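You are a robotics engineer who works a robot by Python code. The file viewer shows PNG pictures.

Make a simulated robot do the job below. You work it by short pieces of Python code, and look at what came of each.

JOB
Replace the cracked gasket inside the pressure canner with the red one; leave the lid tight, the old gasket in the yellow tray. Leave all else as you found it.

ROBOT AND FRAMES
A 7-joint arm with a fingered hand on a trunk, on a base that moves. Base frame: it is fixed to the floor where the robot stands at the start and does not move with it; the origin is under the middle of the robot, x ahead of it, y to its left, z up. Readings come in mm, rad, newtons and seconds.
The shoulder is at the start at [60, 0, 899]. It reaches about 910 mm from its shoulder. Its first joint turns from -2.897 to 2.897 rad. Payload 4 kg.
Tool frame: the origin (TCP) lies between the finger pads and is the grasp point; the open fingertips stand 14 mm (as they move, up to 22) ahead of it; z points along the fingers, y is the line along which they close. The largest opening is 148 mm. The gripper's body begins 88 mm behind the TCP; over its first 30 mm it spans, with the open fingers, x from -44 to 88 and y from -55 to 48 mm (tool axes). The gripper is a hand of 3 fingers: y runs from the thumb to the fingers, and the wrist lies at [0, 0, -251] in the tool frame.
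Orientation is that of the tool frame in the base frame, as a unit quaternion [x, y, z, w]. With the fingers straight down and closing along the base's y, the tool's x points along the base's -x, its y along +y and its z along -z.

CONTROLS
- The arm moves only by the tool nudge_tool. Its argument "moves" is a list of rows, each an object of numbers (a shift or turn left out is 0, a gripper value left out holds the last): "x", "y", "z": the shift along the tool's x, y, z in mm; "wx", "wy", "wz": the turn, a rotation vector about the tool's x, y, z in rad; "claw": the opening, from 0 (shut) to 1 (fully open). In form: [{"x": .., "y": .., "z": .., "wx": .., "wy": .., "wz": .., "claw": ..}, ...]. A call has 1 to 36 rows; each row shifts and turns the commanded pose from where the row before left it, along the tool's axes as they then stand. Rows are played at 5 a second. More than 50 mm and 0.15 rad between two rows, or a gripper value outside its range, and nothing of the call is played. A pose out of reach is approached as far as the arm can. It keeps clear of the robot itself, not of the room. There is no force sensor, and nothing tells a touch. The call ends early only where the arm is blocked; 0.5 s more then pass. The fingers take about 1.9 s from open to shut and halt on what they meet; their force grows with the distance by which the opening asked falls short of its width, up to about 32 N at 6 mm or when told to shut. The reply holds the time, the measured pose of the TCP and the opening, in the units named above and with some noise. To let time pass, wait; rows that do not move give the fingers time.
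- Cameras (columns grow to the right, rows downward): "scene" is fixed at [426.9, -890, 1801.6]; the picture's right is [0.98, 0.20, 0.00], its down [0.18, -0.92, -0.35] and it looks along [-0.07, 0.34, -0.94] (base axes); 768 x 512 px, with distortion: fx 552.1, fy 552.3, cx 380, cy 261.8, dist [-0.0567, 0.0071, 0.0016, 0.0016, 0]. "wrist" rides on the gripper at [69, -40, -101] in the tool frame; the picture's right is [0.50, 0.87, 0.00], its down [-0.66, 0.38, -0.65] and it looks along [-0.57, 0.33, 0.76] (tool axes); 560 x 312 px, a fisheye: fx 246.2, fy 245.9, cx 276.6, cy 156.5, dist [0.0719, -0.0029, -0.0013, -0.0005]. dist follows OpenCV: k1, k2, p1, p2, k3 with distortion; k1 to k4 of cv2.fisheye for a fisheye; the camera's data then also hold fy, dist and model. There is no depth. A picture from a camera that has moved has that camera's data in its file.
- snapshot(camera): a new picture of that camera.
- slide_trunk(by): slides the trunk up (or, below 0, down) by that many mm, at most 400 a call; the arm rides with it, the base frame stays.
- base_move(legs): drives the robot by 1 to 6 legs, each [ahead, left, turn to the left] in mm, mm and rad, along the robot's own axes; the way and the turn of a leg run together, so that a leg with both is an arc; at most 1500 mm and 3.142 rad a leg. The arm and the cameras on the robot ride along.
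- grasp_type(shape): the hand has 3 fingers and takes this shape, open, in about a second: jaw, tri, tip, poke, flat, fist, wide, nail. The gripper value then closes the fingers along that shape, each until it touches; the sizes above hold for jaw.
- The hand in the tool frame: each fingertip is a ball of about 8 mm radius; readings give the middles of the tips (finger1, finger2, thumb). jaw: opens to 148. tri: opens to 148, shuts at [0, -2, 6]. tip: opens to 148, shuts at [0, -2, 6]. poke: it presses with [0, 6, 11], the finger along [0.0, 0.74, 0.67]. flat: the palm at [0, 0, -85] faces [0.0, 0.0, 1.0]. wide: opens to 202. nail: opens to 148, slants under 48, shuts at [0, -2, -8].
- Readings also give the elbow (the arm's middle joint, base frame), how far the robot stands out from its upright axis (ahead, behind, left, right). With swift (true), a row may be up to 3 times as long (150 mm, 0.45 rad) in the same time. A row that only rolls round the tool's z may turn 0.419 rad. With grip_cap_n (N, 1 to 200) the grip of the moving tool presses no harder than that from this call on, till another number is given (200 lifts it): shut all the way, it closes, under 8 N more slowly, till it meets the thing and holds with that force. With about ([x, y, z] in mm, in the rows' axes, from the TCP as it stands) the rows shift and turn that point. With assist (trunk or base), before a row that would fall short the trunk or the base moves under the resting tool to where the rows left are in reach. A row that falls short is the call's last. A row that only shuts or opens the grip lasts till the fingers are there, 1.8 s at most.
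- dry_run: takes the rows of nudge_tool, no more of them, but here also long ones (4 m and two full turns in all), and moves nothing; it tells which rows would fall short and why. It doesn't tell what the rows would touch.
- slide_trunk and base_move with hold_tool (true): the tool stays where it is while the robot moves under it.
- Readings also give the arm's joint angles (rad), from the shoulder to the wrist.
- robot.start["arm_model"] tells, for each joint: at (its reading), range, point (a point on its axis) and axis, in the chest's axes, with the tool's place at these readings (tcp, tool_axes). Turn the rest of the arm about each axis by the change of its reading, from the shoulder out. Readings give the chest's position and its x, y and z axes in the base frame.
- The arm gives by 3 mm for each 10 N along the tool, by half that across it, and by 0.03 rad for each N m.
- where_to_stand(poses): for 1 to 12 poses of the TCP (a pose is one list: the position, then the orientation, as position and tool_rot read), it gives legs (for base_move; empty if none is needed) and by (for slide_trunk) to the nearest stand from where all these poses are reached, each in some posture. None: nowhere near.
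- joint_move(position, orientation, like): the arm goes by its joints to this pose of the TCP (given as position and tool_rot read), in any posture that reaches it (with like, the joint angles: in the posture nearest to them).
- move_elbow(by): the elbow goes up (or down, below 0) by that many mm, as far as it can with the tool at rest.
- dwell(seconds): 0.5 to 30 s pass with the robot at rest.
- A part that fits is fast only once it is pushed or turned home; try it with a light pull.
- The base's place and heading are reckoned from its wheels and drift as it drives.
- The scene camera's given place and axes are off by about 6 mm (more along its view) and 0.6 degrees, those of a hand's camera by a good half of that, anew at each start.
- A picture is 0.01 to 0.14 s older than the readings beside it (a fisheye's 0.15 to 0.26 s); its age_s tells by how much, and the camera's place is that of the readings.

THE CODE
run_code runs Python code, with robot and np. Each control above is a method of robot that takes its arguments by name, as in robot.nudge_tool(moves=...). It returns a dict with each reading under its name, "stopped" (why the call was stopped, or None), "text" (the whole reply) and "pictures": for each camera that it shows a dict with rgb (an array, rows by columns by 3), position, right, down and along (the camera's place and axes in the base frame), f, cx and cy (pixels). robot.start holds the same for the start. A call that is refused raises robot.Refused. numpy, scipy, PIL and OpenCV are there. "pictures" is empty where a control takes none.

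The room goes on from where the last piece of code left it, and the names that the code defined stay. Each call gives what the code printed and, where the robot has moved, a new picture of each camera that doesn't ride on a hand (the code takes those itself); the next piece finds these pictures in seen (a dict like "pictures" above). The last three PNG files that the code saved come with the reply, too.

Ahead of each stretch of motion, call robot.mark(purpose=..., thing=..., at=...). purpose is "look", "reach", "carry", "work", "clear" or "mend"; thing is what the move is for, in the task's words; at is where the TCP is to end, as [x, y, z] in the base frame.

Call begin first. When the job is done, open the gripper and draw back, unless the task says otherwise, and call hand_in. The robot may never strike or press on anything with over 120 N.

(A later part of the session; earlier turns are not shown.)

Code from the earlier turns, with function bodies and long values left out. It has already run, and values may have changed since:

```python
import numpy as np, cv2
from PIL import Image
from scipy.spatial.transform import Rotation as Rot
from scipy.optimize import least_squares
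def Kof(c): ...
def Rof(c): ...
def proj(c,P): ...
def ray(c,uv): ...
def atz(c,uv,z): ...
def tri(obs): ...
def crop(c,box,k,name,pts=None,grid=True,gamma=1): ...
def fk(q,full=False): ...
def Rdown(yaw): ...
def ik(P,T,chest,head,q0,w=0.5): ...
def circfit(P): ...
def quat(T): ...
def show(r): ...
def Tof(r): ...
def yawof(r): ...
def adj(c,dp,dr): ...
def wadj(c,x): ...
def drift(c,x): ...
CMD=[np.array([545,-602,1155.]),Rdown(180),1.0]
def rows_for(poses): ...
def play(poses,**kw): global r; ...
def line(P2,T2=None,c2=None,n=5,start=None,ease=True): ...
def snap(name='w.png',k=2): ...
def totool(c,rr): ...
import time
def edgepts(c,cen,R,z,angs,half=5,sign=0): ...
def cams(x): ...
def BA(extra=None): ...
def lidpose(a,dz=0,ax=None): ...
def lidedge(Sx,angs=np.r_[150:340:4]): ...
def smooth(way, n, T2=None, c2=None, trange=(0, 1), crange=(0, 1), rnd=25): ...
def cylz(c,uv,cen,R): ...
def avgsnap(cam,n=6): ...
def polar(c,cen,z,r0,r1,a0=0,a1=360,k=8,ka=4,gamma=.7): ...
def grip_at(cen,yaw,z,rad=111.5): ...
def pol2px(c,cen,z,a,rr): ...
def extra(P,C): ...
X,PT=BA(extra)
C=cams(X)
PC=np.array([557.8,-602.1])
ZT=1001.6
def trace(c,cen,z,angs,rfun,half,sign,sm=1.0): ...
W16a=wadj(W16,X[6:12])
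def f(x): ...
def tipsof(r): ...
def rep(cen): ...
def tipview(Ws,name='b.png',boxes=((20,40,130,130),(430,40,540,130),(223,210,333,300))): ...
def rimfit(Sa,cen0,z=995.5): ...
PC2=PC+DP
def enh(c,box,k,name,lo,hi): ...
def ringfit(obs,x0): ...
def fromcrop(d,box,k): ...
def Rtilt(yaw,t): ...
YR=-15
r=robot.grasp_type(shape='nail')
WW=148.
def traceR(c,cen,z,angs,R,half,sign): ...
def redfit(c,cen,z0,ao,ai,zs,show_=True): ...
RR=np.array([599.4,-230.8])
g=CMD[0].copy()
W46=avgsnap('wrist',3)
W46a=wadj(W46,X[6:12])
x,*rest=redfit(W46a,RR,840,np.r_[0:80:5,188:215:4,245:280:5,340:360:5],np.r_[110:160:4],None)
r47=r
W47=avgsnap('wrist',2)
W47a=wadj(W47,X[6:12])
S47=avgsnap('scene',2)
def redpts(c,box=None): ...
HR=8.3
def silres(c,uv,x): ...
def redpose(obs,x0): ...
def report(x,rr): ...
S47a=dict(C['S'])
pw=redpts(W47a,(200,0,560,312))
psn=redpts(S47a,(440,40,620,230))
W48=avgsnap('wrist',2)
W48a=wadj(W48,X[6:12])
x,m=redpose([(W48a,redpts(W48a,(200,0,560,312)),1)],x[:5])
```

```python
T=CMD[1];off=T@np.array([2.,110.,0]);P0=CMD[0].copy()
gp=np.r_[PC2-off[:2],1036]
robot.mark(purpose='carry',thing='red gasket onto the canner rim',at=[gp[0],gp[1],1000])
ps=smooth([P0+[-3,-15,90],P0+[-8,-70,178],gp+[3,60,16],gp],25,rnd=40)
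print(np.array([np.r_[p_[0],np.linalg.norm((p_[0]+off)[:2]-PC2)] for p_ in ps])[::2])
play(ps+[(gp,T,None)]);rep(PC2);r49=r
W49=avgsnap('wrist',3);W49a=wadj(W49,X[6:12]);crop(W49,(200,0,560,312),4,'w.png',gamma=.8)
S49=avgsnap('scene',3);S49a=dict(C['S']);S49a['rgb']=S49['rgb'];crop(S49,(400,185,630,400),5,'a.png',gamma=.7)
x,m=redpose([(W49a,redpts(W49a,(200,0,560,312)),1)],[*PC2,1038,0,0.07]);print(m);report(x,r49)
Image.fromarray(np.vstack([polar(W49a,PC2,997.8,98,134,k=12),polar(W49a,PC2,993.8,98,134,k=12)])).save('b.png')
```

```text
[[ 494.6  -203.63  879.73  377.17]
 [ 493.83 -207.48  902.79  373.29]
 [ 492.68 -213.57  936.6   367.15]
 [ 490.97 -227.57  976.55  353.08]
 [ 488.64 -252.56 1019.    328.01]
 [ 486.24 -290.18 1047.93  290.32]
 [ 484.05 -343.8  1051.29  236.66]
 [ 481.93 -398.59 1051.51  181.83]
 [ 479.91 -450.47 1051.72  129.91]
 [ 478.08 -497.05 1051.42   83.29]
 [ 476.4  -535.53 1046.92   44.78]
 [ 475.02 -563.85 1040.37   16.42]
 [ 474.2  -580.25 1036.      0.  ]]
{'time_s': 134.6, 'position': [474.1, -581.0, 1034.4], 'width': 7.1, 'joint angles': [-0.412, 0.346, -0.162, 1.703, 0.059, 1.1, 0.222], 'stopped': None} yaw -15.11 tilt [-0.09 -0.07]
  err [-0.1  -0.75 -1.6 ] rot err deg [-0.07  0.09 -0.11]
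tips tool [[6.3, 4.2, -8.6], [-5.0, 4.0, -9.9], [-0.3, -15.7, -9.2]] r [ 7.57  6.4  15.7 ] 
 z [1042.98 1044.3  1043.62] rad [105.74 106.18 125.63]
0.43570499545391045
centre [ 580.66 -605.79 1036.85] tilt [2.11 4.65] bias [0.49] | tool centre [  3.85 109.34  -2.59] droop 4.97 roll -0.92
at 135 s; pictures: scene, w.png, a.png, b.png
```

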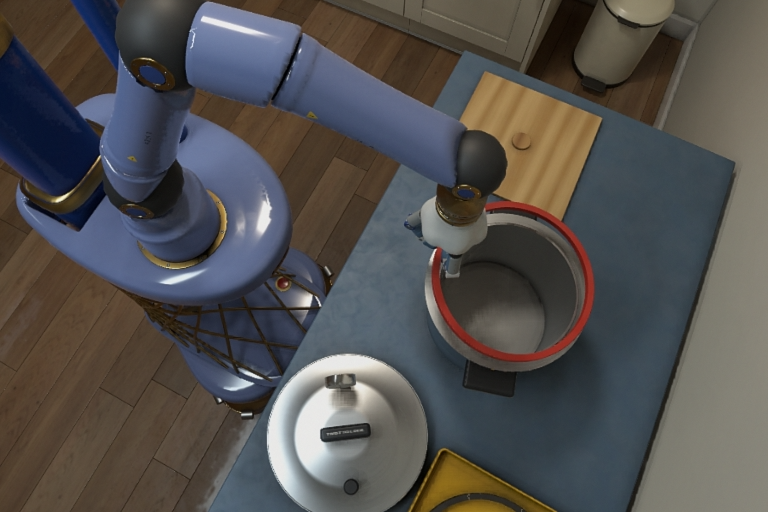

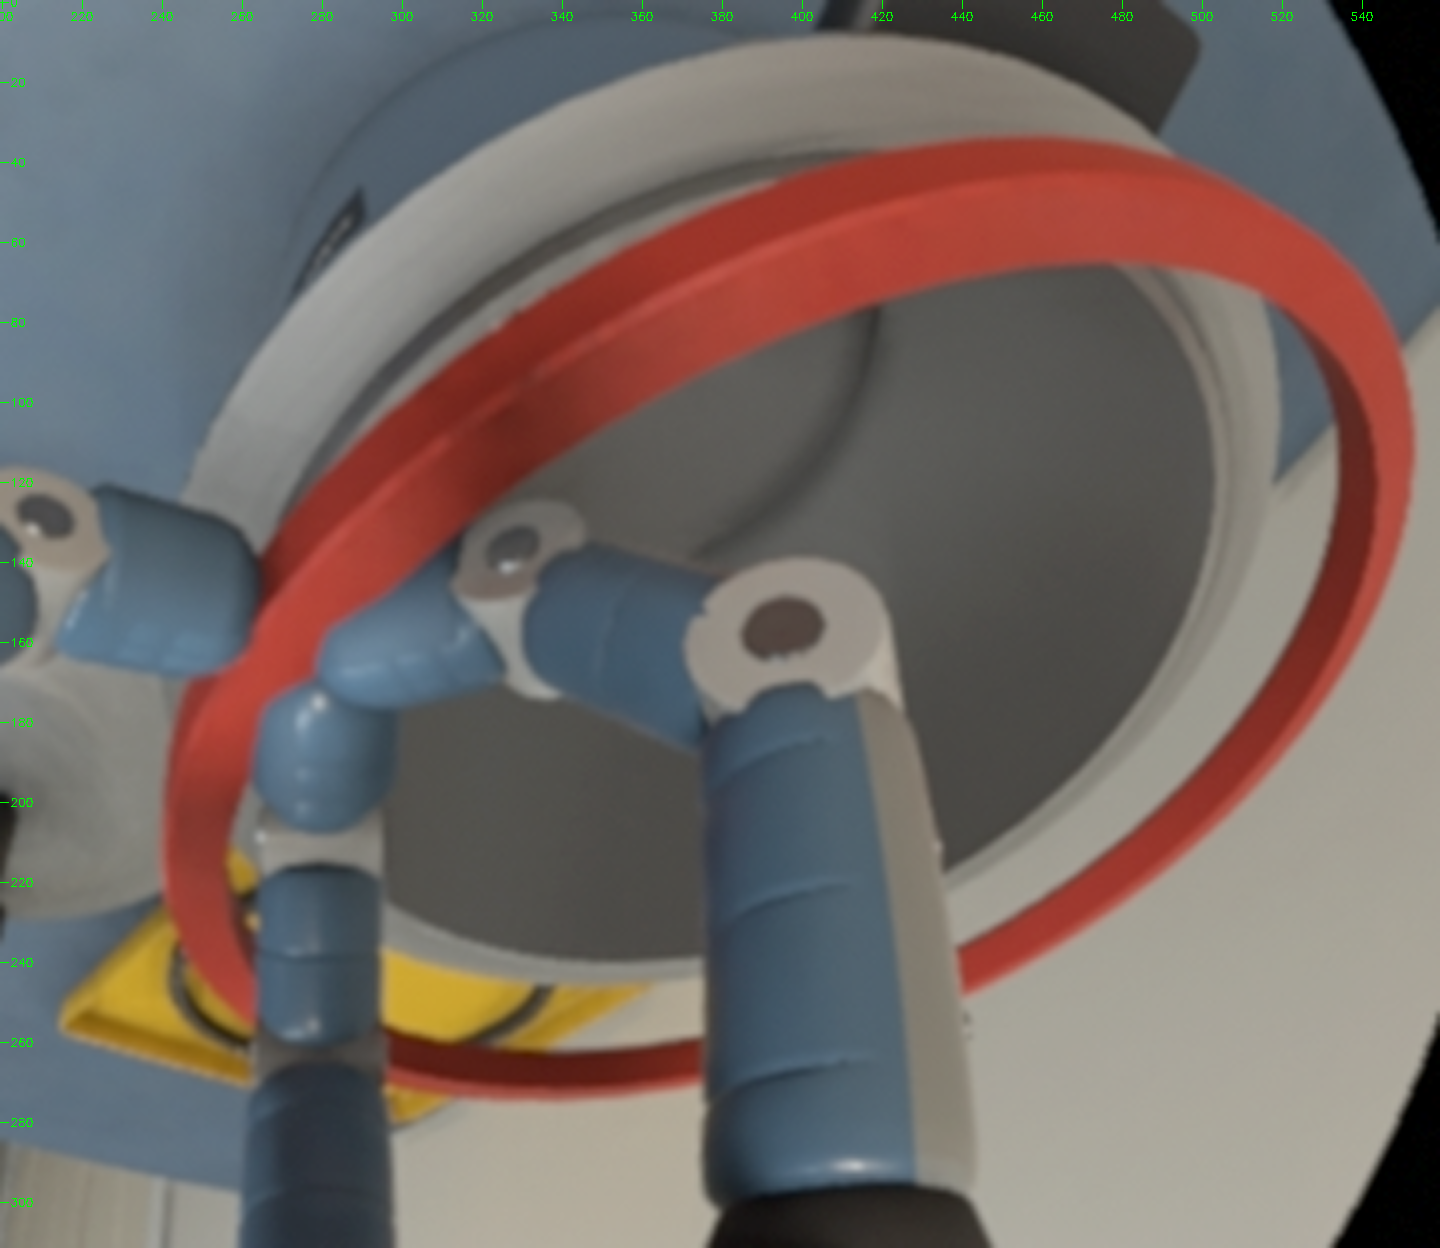

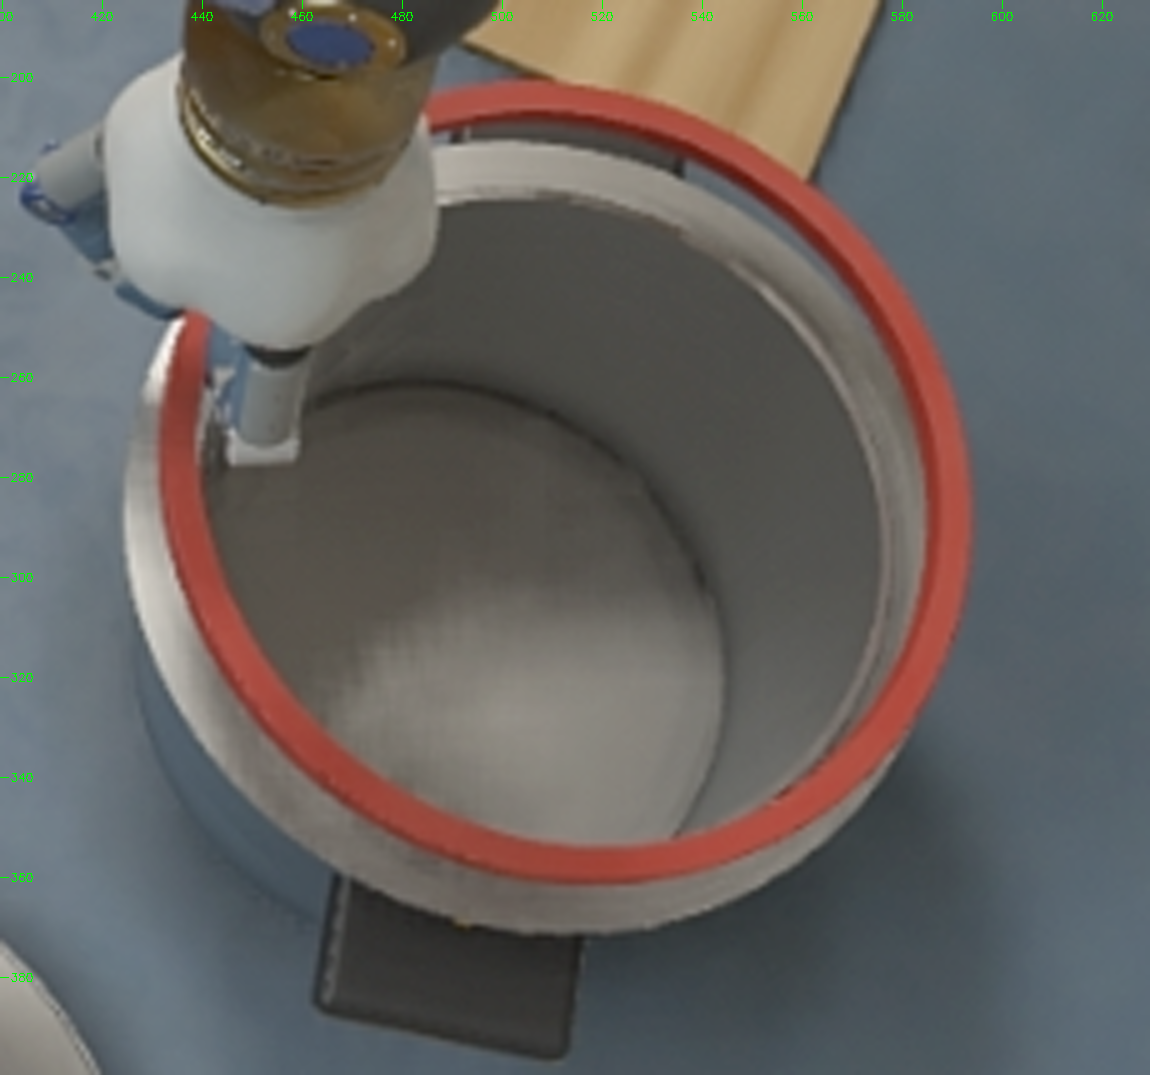

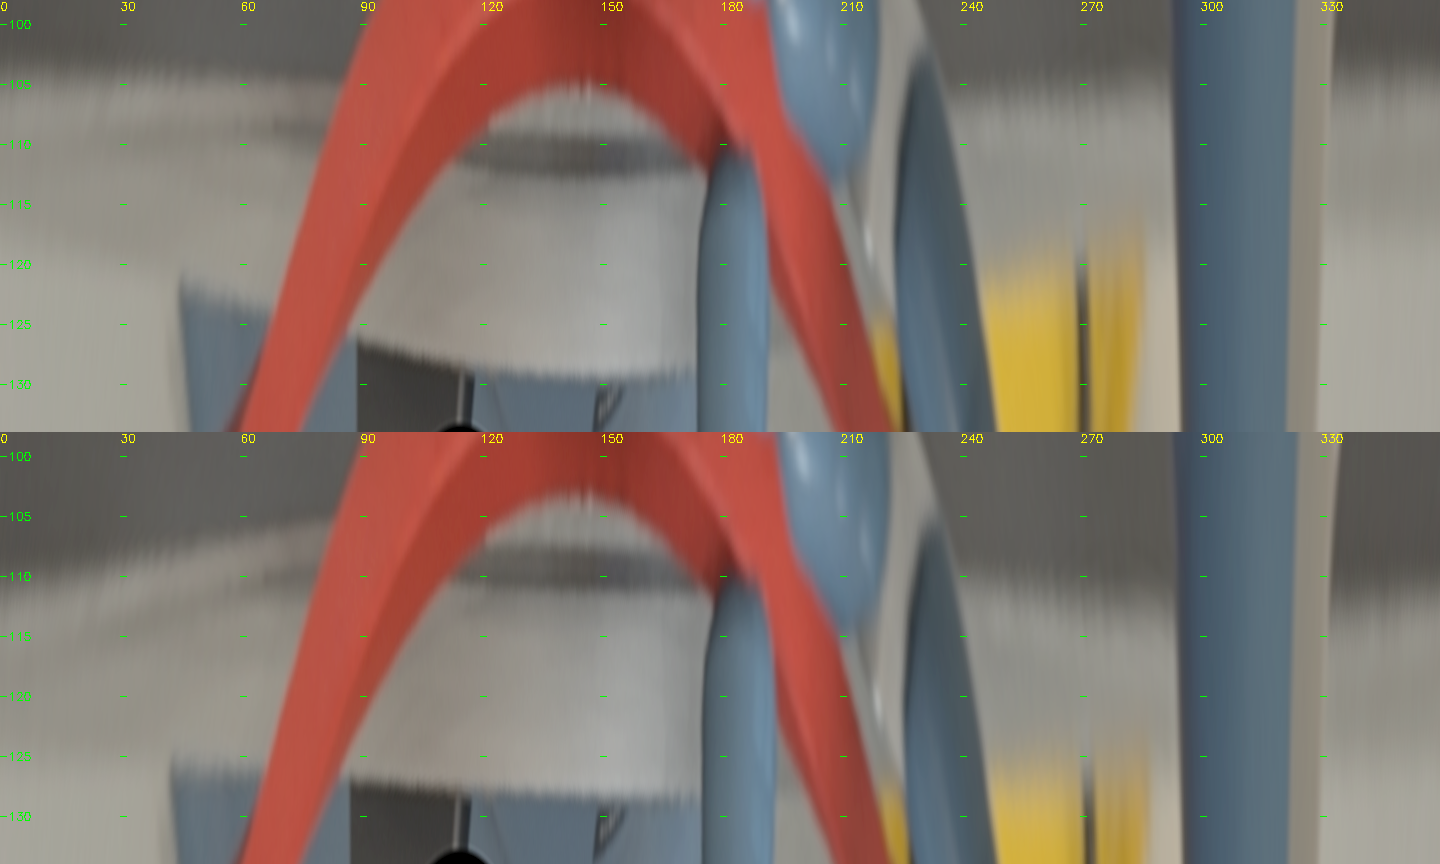

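```python
def potfit(c,cen0,ai,ao,zl=997.5):
    cen=np.array(cen0,float)
    for h in (4,2.5):
        e=trace(c,cen,zl,ai,lambda a:105.8,h,1);e2=trace(c,cen,zl-4,ao,lambda a:128,h,-1)
        def f(x): return np.r_[np.hypot(*(atz(c,e,x[2])[:,:2]-x[:2]).T)-105.8,(np.hypot(*(atz(c,e2,x[2]-4)[:,:2]-x[:2]).T)-x[3]),(x[3]-128)*.7]
        o=least_squares(f,[*cen,zl,128],loss='cauchy',f_scale=.4);cen=o.x[:2];zl=o.x[2]
    return o.x,np.median(np.abs(o.fun))
pf=potfit(W49a,PC2,np.r_[0:82:4,240:286:4,332:360:4],np.r_[48:66:4,90:170:4]);print(pf)
rc,rn=report(x,r49)
T3=Rtilt(YR,3)
tgt=pf[0][:2]+T3[:2,1]*0.8
gp=np.r_[tgt-(T3@rc)[:2],1012];print(gp)
play(line(gp,T3,None,n=5)+[(gp,T3,None)]);r50=r
W50=avgsnap('wrist',3);W50a=wadj(W50,X[6:12]);crop(W50,(200,0,560,312),4,'w.png',gamma=.8)
x,m=redpose([(W50a,redpts(W50a,(200,0,560,312)),1)],[*PC2,1020,0,0.03]);print(m);report(x,r50)
pf=potfit(W50a,PC2,np.r_[0:60:4,245:286:4,336:360:4],np.r_[95:170:4]);print(pf)
Image.fromarray(np.vstack([polar(W50a,pf[0][:2],pf[0][2],98,134,k=12)])).save('b.png')
S50=avgsnap('scene',3);S50a=dict(C['S']);S50a['rgb']=S50['rgb'];crop(S50,(400,185,630,400),5,'a.png',gamma=.7)
xs,m=redpose([(S50a,redpts(S50a,(400,185,630,400)),1),(W50a,redpts(W50a,(200,0,560,312)),.3)],x[:5]);report(xs,r50)
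```

```text
(array([ 580.09, -607.41,  997.59,  127.67]), np.float64(0.10392105609791713))
centre [ 580.66 -605.79 1036.85] tilt [2.11 4.65] bias [0.49] | tool centre [  3.85 109.34  -2.59] droop 4.97 roll -0.92
[ 474.53 -583.11 1012.  ]
{'time_s': 136.3, 'position': [474.1, -583.6, 1011.7], 'width': 7.2, 'joint angles': [-0.414, 0.34, -0.164, 1.794, 0.051, 0.963, 0.225], 'stopped': None} yaw -15.04 tilt [ 2.76 -0.77]
  err [-0.43 -0.49 -0.3 ] rot err deg [ 0.01  0.14 -0.05]
0.4257008307374298
centre [ 580.42 -608.87 1018.72] tilt [1.52 1.81] bias [0.46] | tool centre [  3.2  109.45  -1.55] droop 5.01 roll -1.04
(array([ 579.34, -607.75,  997.55,  127.56]), np.float64(0.1102570330521786))
centre [ 582.1  -607.39 1018.8 ] tilt [1.33 2.15] bias [0.18 0.41] | tool centre [  5.06 110.69  -1.57] droop 5.29 roll -0.76
at 136 s; pictures: scene, w.png, b.png, a.png
```

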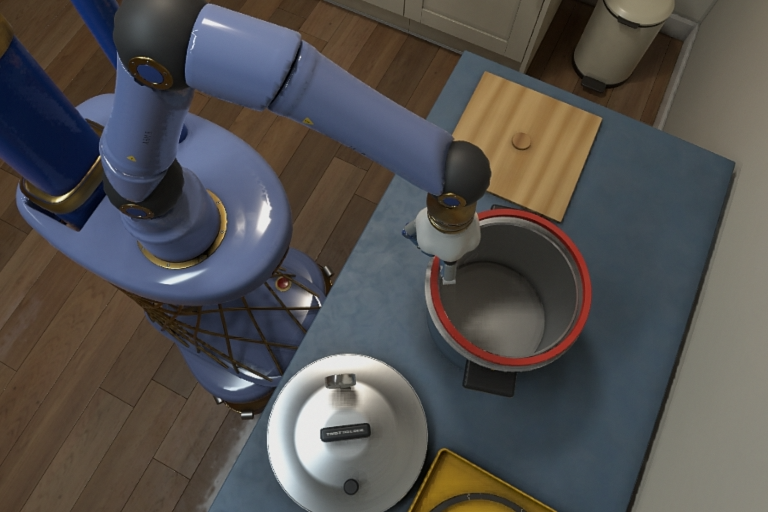

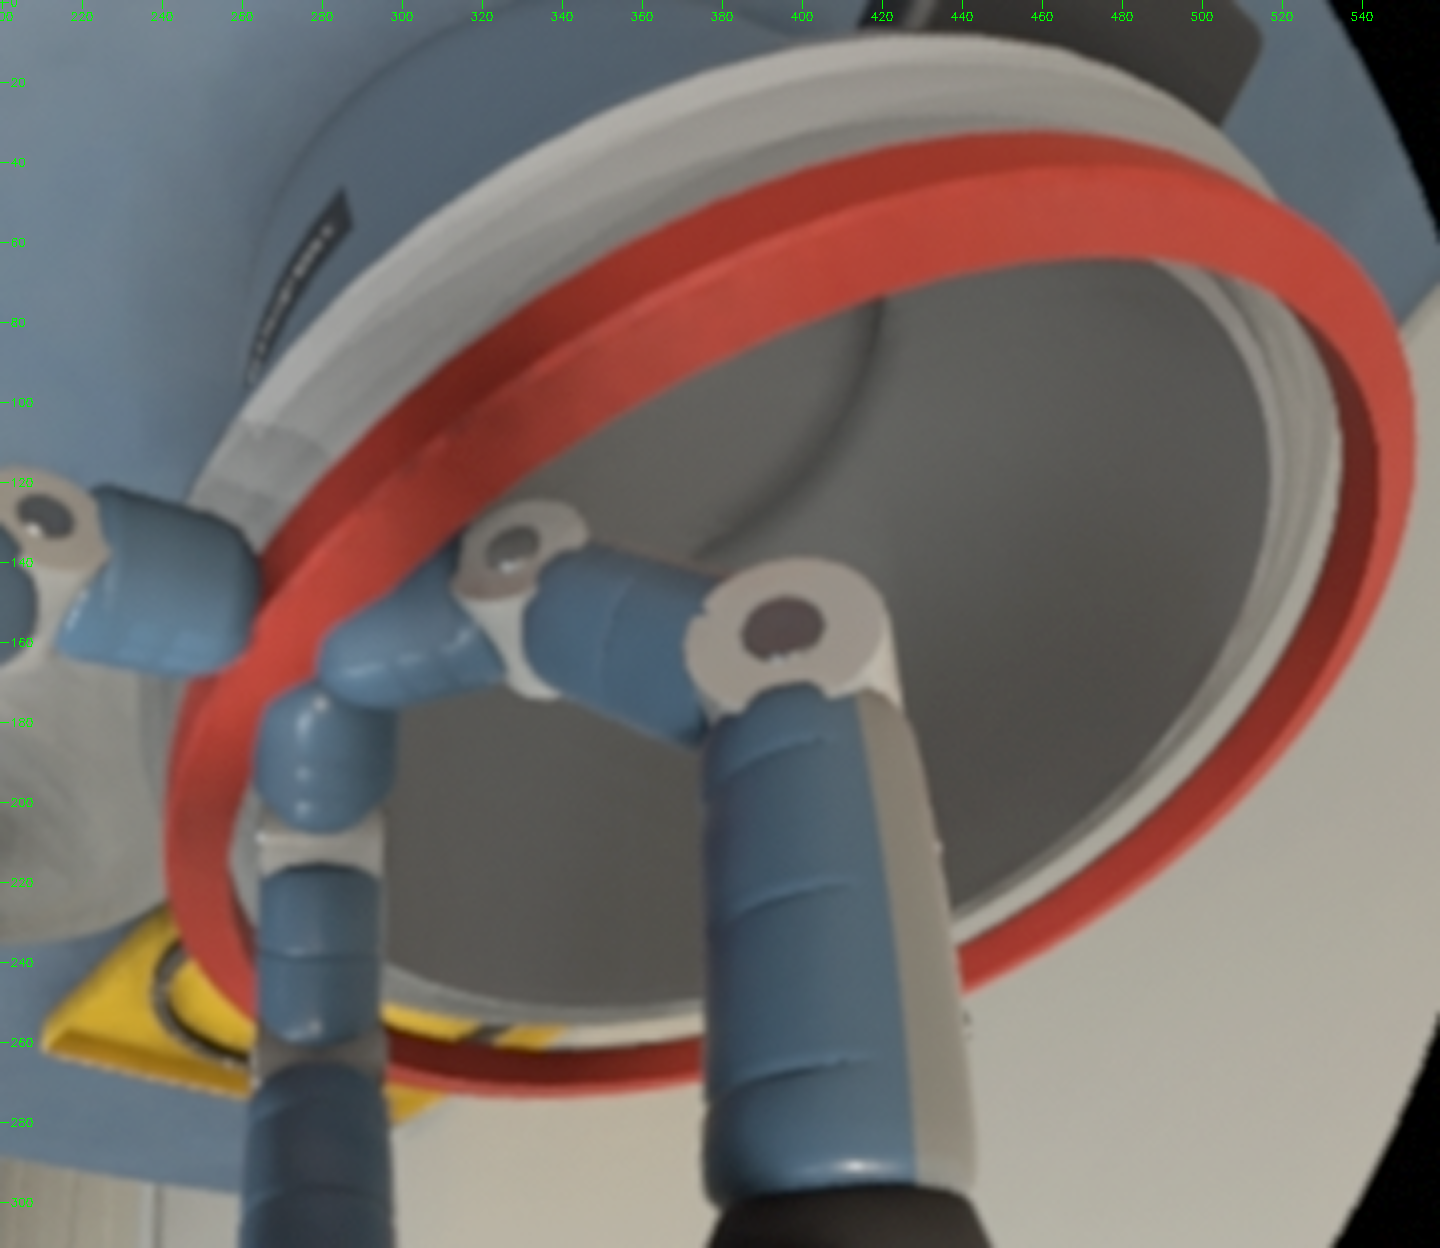

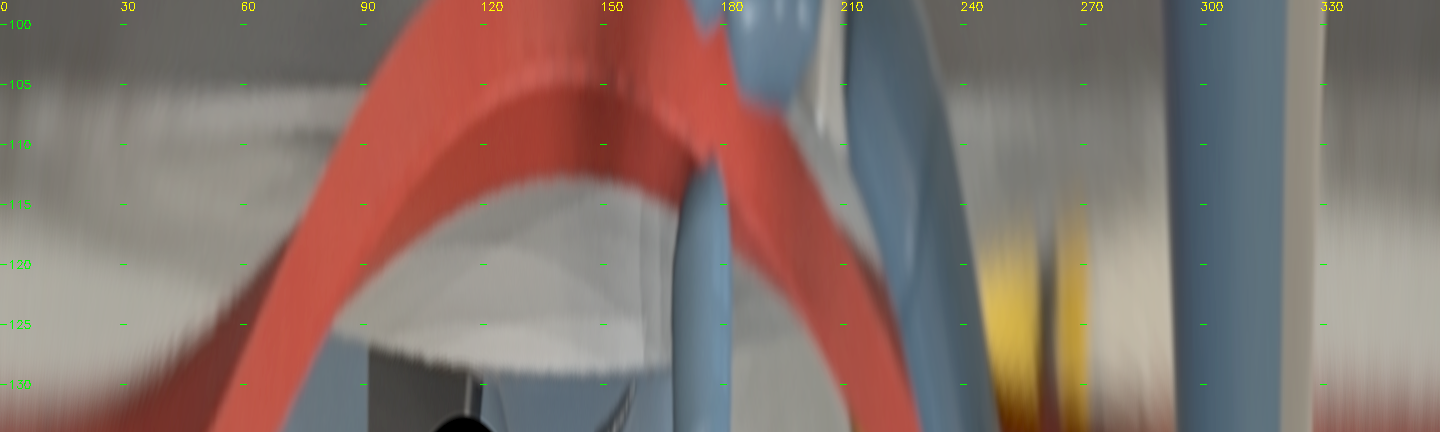

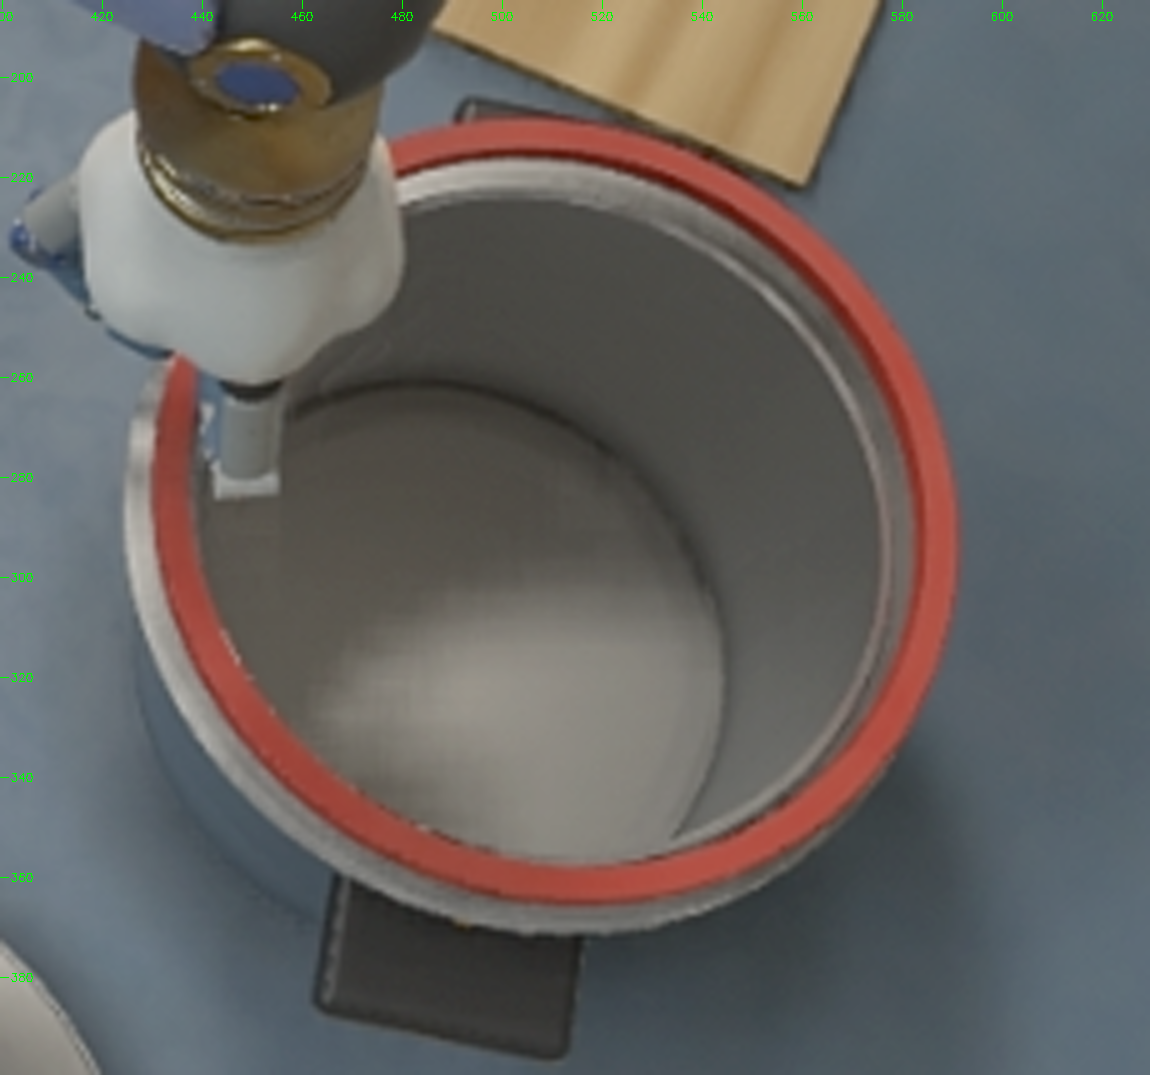

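```python
P0=CMD[0].copy()+[0,.5,0];yd=Rdown(YR)[:,1]
play([(P0+yd*d+[0,0,-h],T3,None) for d,h in ((0,3),(0,7),(0,10.5),(-.3,13),(-1,14.5),(-1.5,15.5),(-1.5,15.5))]);r51=r
W51=avgsnap('wrist',3);W51a=wadj(W51,X[6:12]);crop(W51,(200,0,560,312),4,'w.png',gamma=.8)
x,m=redpose([(W51a,redpts(W51a,(200,0,560,312)),1)],[*PC2,1005,0,0.03]);print(m);report(x,r51)
pf=potfit(W51a,PC2,np.r_[0:80:4,245:286:4,336:360:4],np.r_[105:165:4]);print(pf)
S51=avgsnap('scene',3);S51a=dict(C['S']);S51a['rgb']=S51['rgb'];crop(S51,(400,185,630,400),5,'a.png',gamma=.7)
xs,m=redpose([(S51a,redpts(S51a,(400,185,630,400)),1),(W51a,redpts(W51a,(200,0,560,312)),.3)],x[:5]);report(xs,r51)
```

```text
{'time_s': 137.8, 'position': [472.5, -582.5, 996.4], 'width': 7.2, 'joint angles': [-0.415, 0.356, -0.161, 1.822, 0.054, 0.916, 0.227], 'stopped': None} yaw -15.05 tilt [ 3.01 -0.72]
  err [-0.58 -0.28 -0.1 ] rot err deg [ 0.05 -0.11 -0.04]
0.4790319790104959
centre [ 578.88 -607.9  1003.93] tilt [0.66 0.92] bias [0.43] | tool centre [  3.09 109.58  -1.61] droop 4.16 roll -0.31
(array([ 569.82, -601.54, 1002.99,  128.13]), np.float64(0.8074117564769949))
centre [ 580.83 -606.   1004.27] tilt [0.42 1.39] bias [0.47 0.35] | tool centre [  5.43 110.98  -1.87] droop 4.55 roll 0.04
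at 138 s; pictures: scene, w.png, a.png
```

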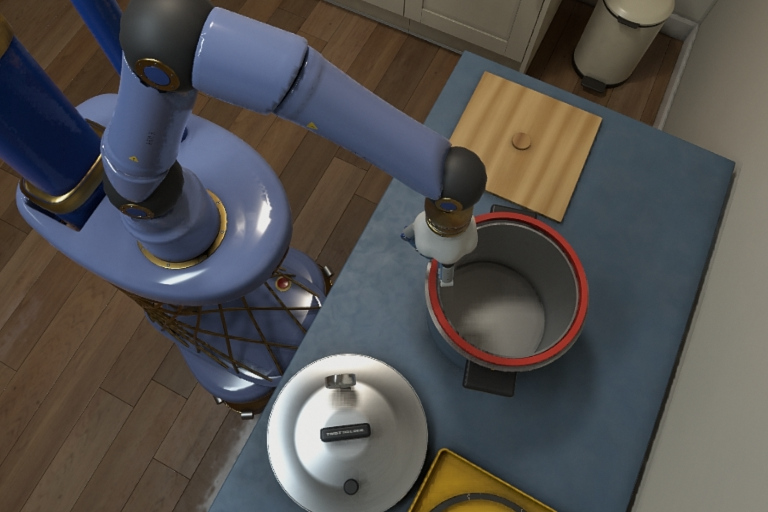

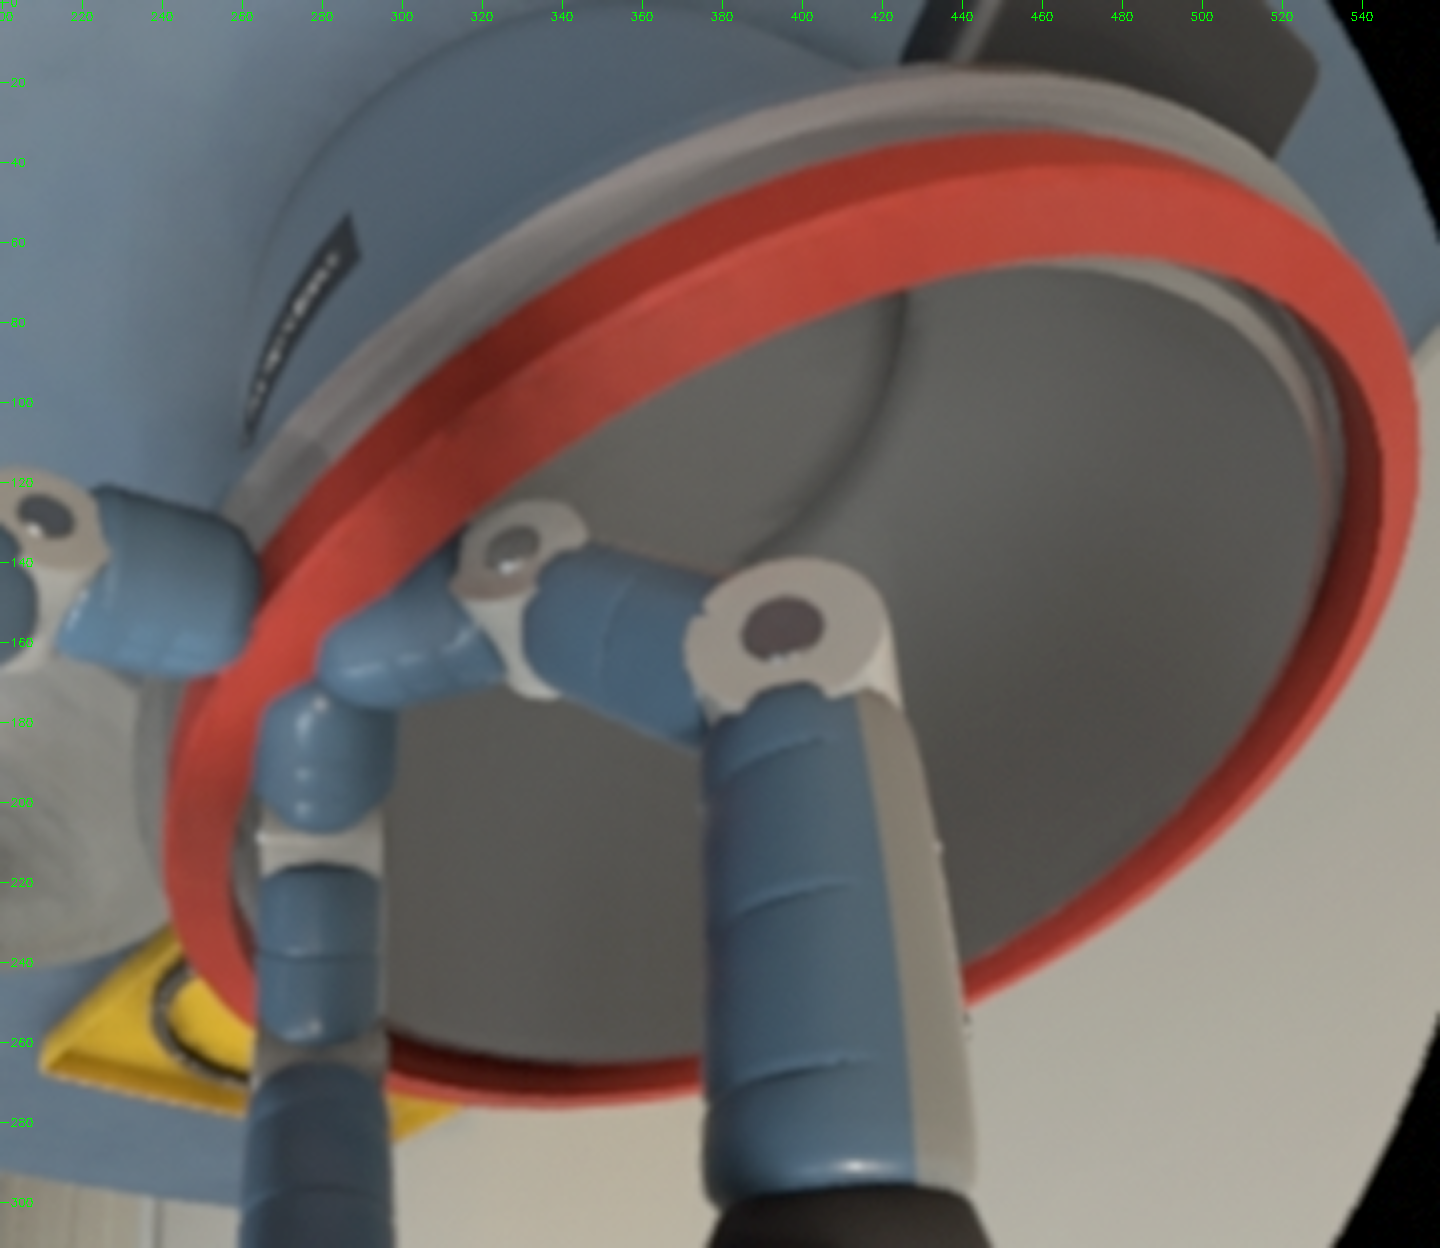

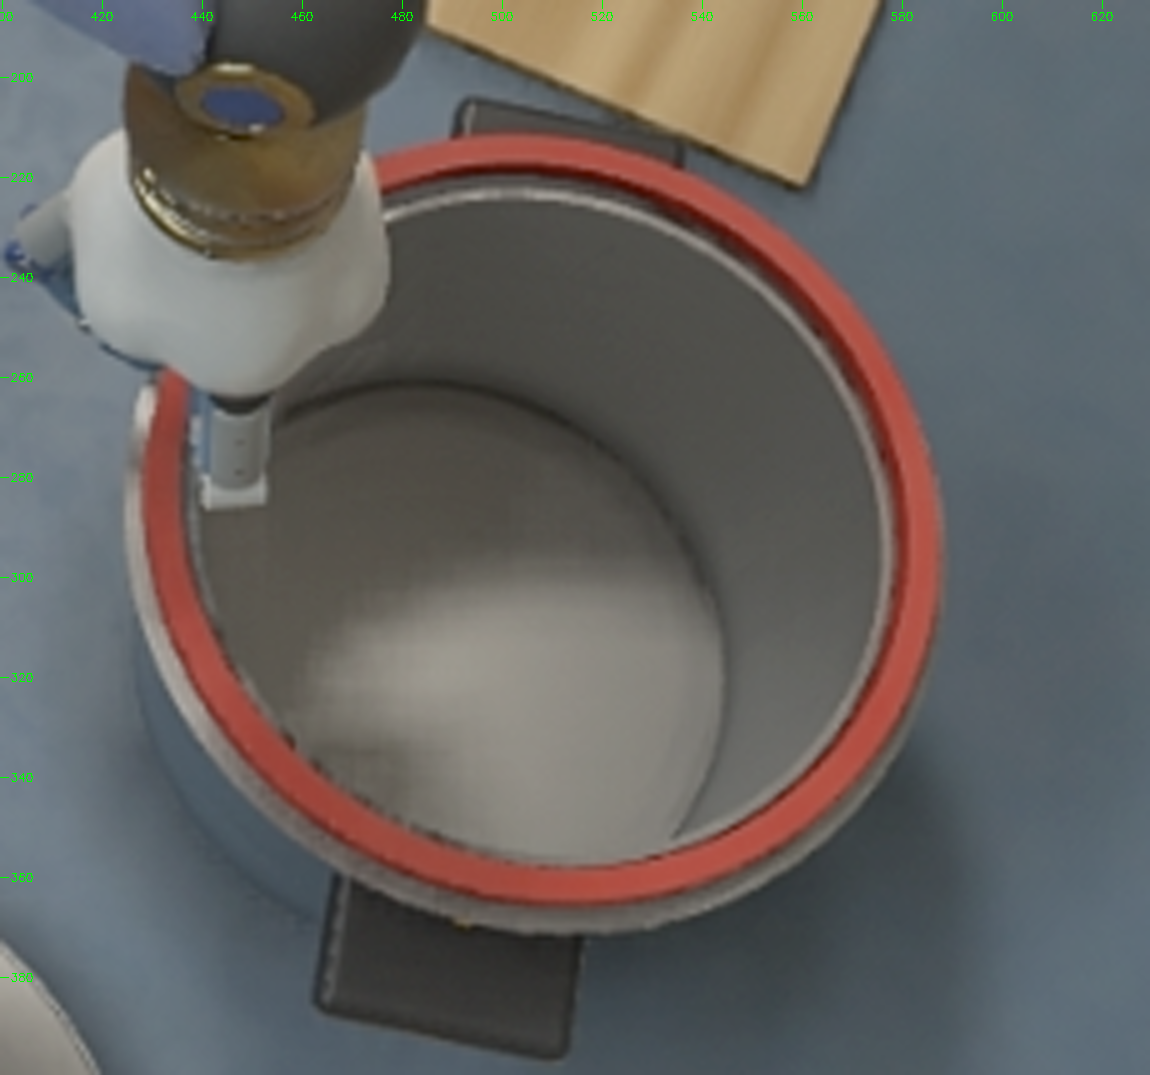

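```python
P0=CMD[0].copy()+[0,0,-1.3]
play([(P0,T3,None)])
robot.mark(purpose='clear',thing='red gasket',at=(P0+[0,0,30]).tolist())
play([(P0,T3,34/WW)]);rep(PC2)
play([(P0+[0,0,h],T3,None) for h in (3,9,17,25,30,30)]);r52=r
W52=avgsnap('wrist',3);W52a=wadj(W52,X[6:12]);crop(W52,(200,0,560,312),4,'w.png',gamma=.8)
x,m=redpose([(W52a,redpts(W52a,(200,0,560,312)),1)],[*PC2,1002,0,0.0]);print(m);report(x,r52)
S52=avgsnap('scene',3);S52a=dict(C['S']);S52a['rgb']=S52['rgb'];crop(S52,(400,185,630,400),5,'a.png',gamma=.7)
xs,m=redpose([(S52a,redpts(S52a,(400,185,630,400)),1),(W52a,redpts(W52a,(200,0,560,312)),.3)],x[:5]);report(xs,r52)
Image.fromarray(np.vstack([polar(W52a,x[:2],x[2],100,132,k=12),polar(W16a,PC,ZT,100,132,k=12),polar(S52a,PC2,ZT,100,132,k=12)])).save('b.png')
```

```text
{'time_s': 138.1, 'position': [472.5, -582.5, 996.1], 'width': 7.1, 'joint angles': [-0.415, 0.358, -0.161, 1.822, 0.054, 0.916, 0.227], 'stopped': None} yaw -15.05 tilt [ 3.01 -0.72]
  err [-0.58 -0.28  0.9 ] rot err deg [ 0.05 -0.11 -0.04]
{'time_s': 139.6, 'position': [472.5, -582.5, 996.3], 'width': 38.0, 'joint angles': [-0.417, 0.356, -0.161, 1.824, 0.052, 0.911, 0.229], 'stopped': None} yaw -14.95 tilt [ 3.08 -0.81]
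  err [-0.58 -0.28  1.1 ] rot err deg [-0.04 -0.18  0.05]
tips tool [[22.6, 12.5, -9.2], [-25.0, 14.0, -9.5], [-0.2, -24.7, -7.7]] r [25.83 28.65 24.7 ] 
 z [1006.18 1006.56 1002.62] rad [100.73 101.98 136.24]
{'time_s': 141.2, 'position': [471.5, -581.9, 1023.5], 'width': 34.7, 'joint angles': [-0.419, 0.316, -0.161, 1.785, 0.044, 0.991, 0.236], 'stopped': None} yaw -14.95 tilt [ 2.99 -0.88]
  err [-1.58  0.32 -1.7 ] rot err deg [-0.11 -0.09  0.04]
0.38018730787908817
centre [ 577.66 -608.24 1002.13] tilt [-0.18  0.13] bias [0.16] | tool centre [  1.98 108.04  27.28] droop 3.19 roll 0.13
centre [ 580.54 -606.27 1002.03] tilt [-0.59  0.6 ] bias [0.51 0.  ] | tool centre [  4.63 110.31  27.5 ] droop 3.54 roll 0.64
at 141 s; pictures: scene, w.png, a.png, b.png
```

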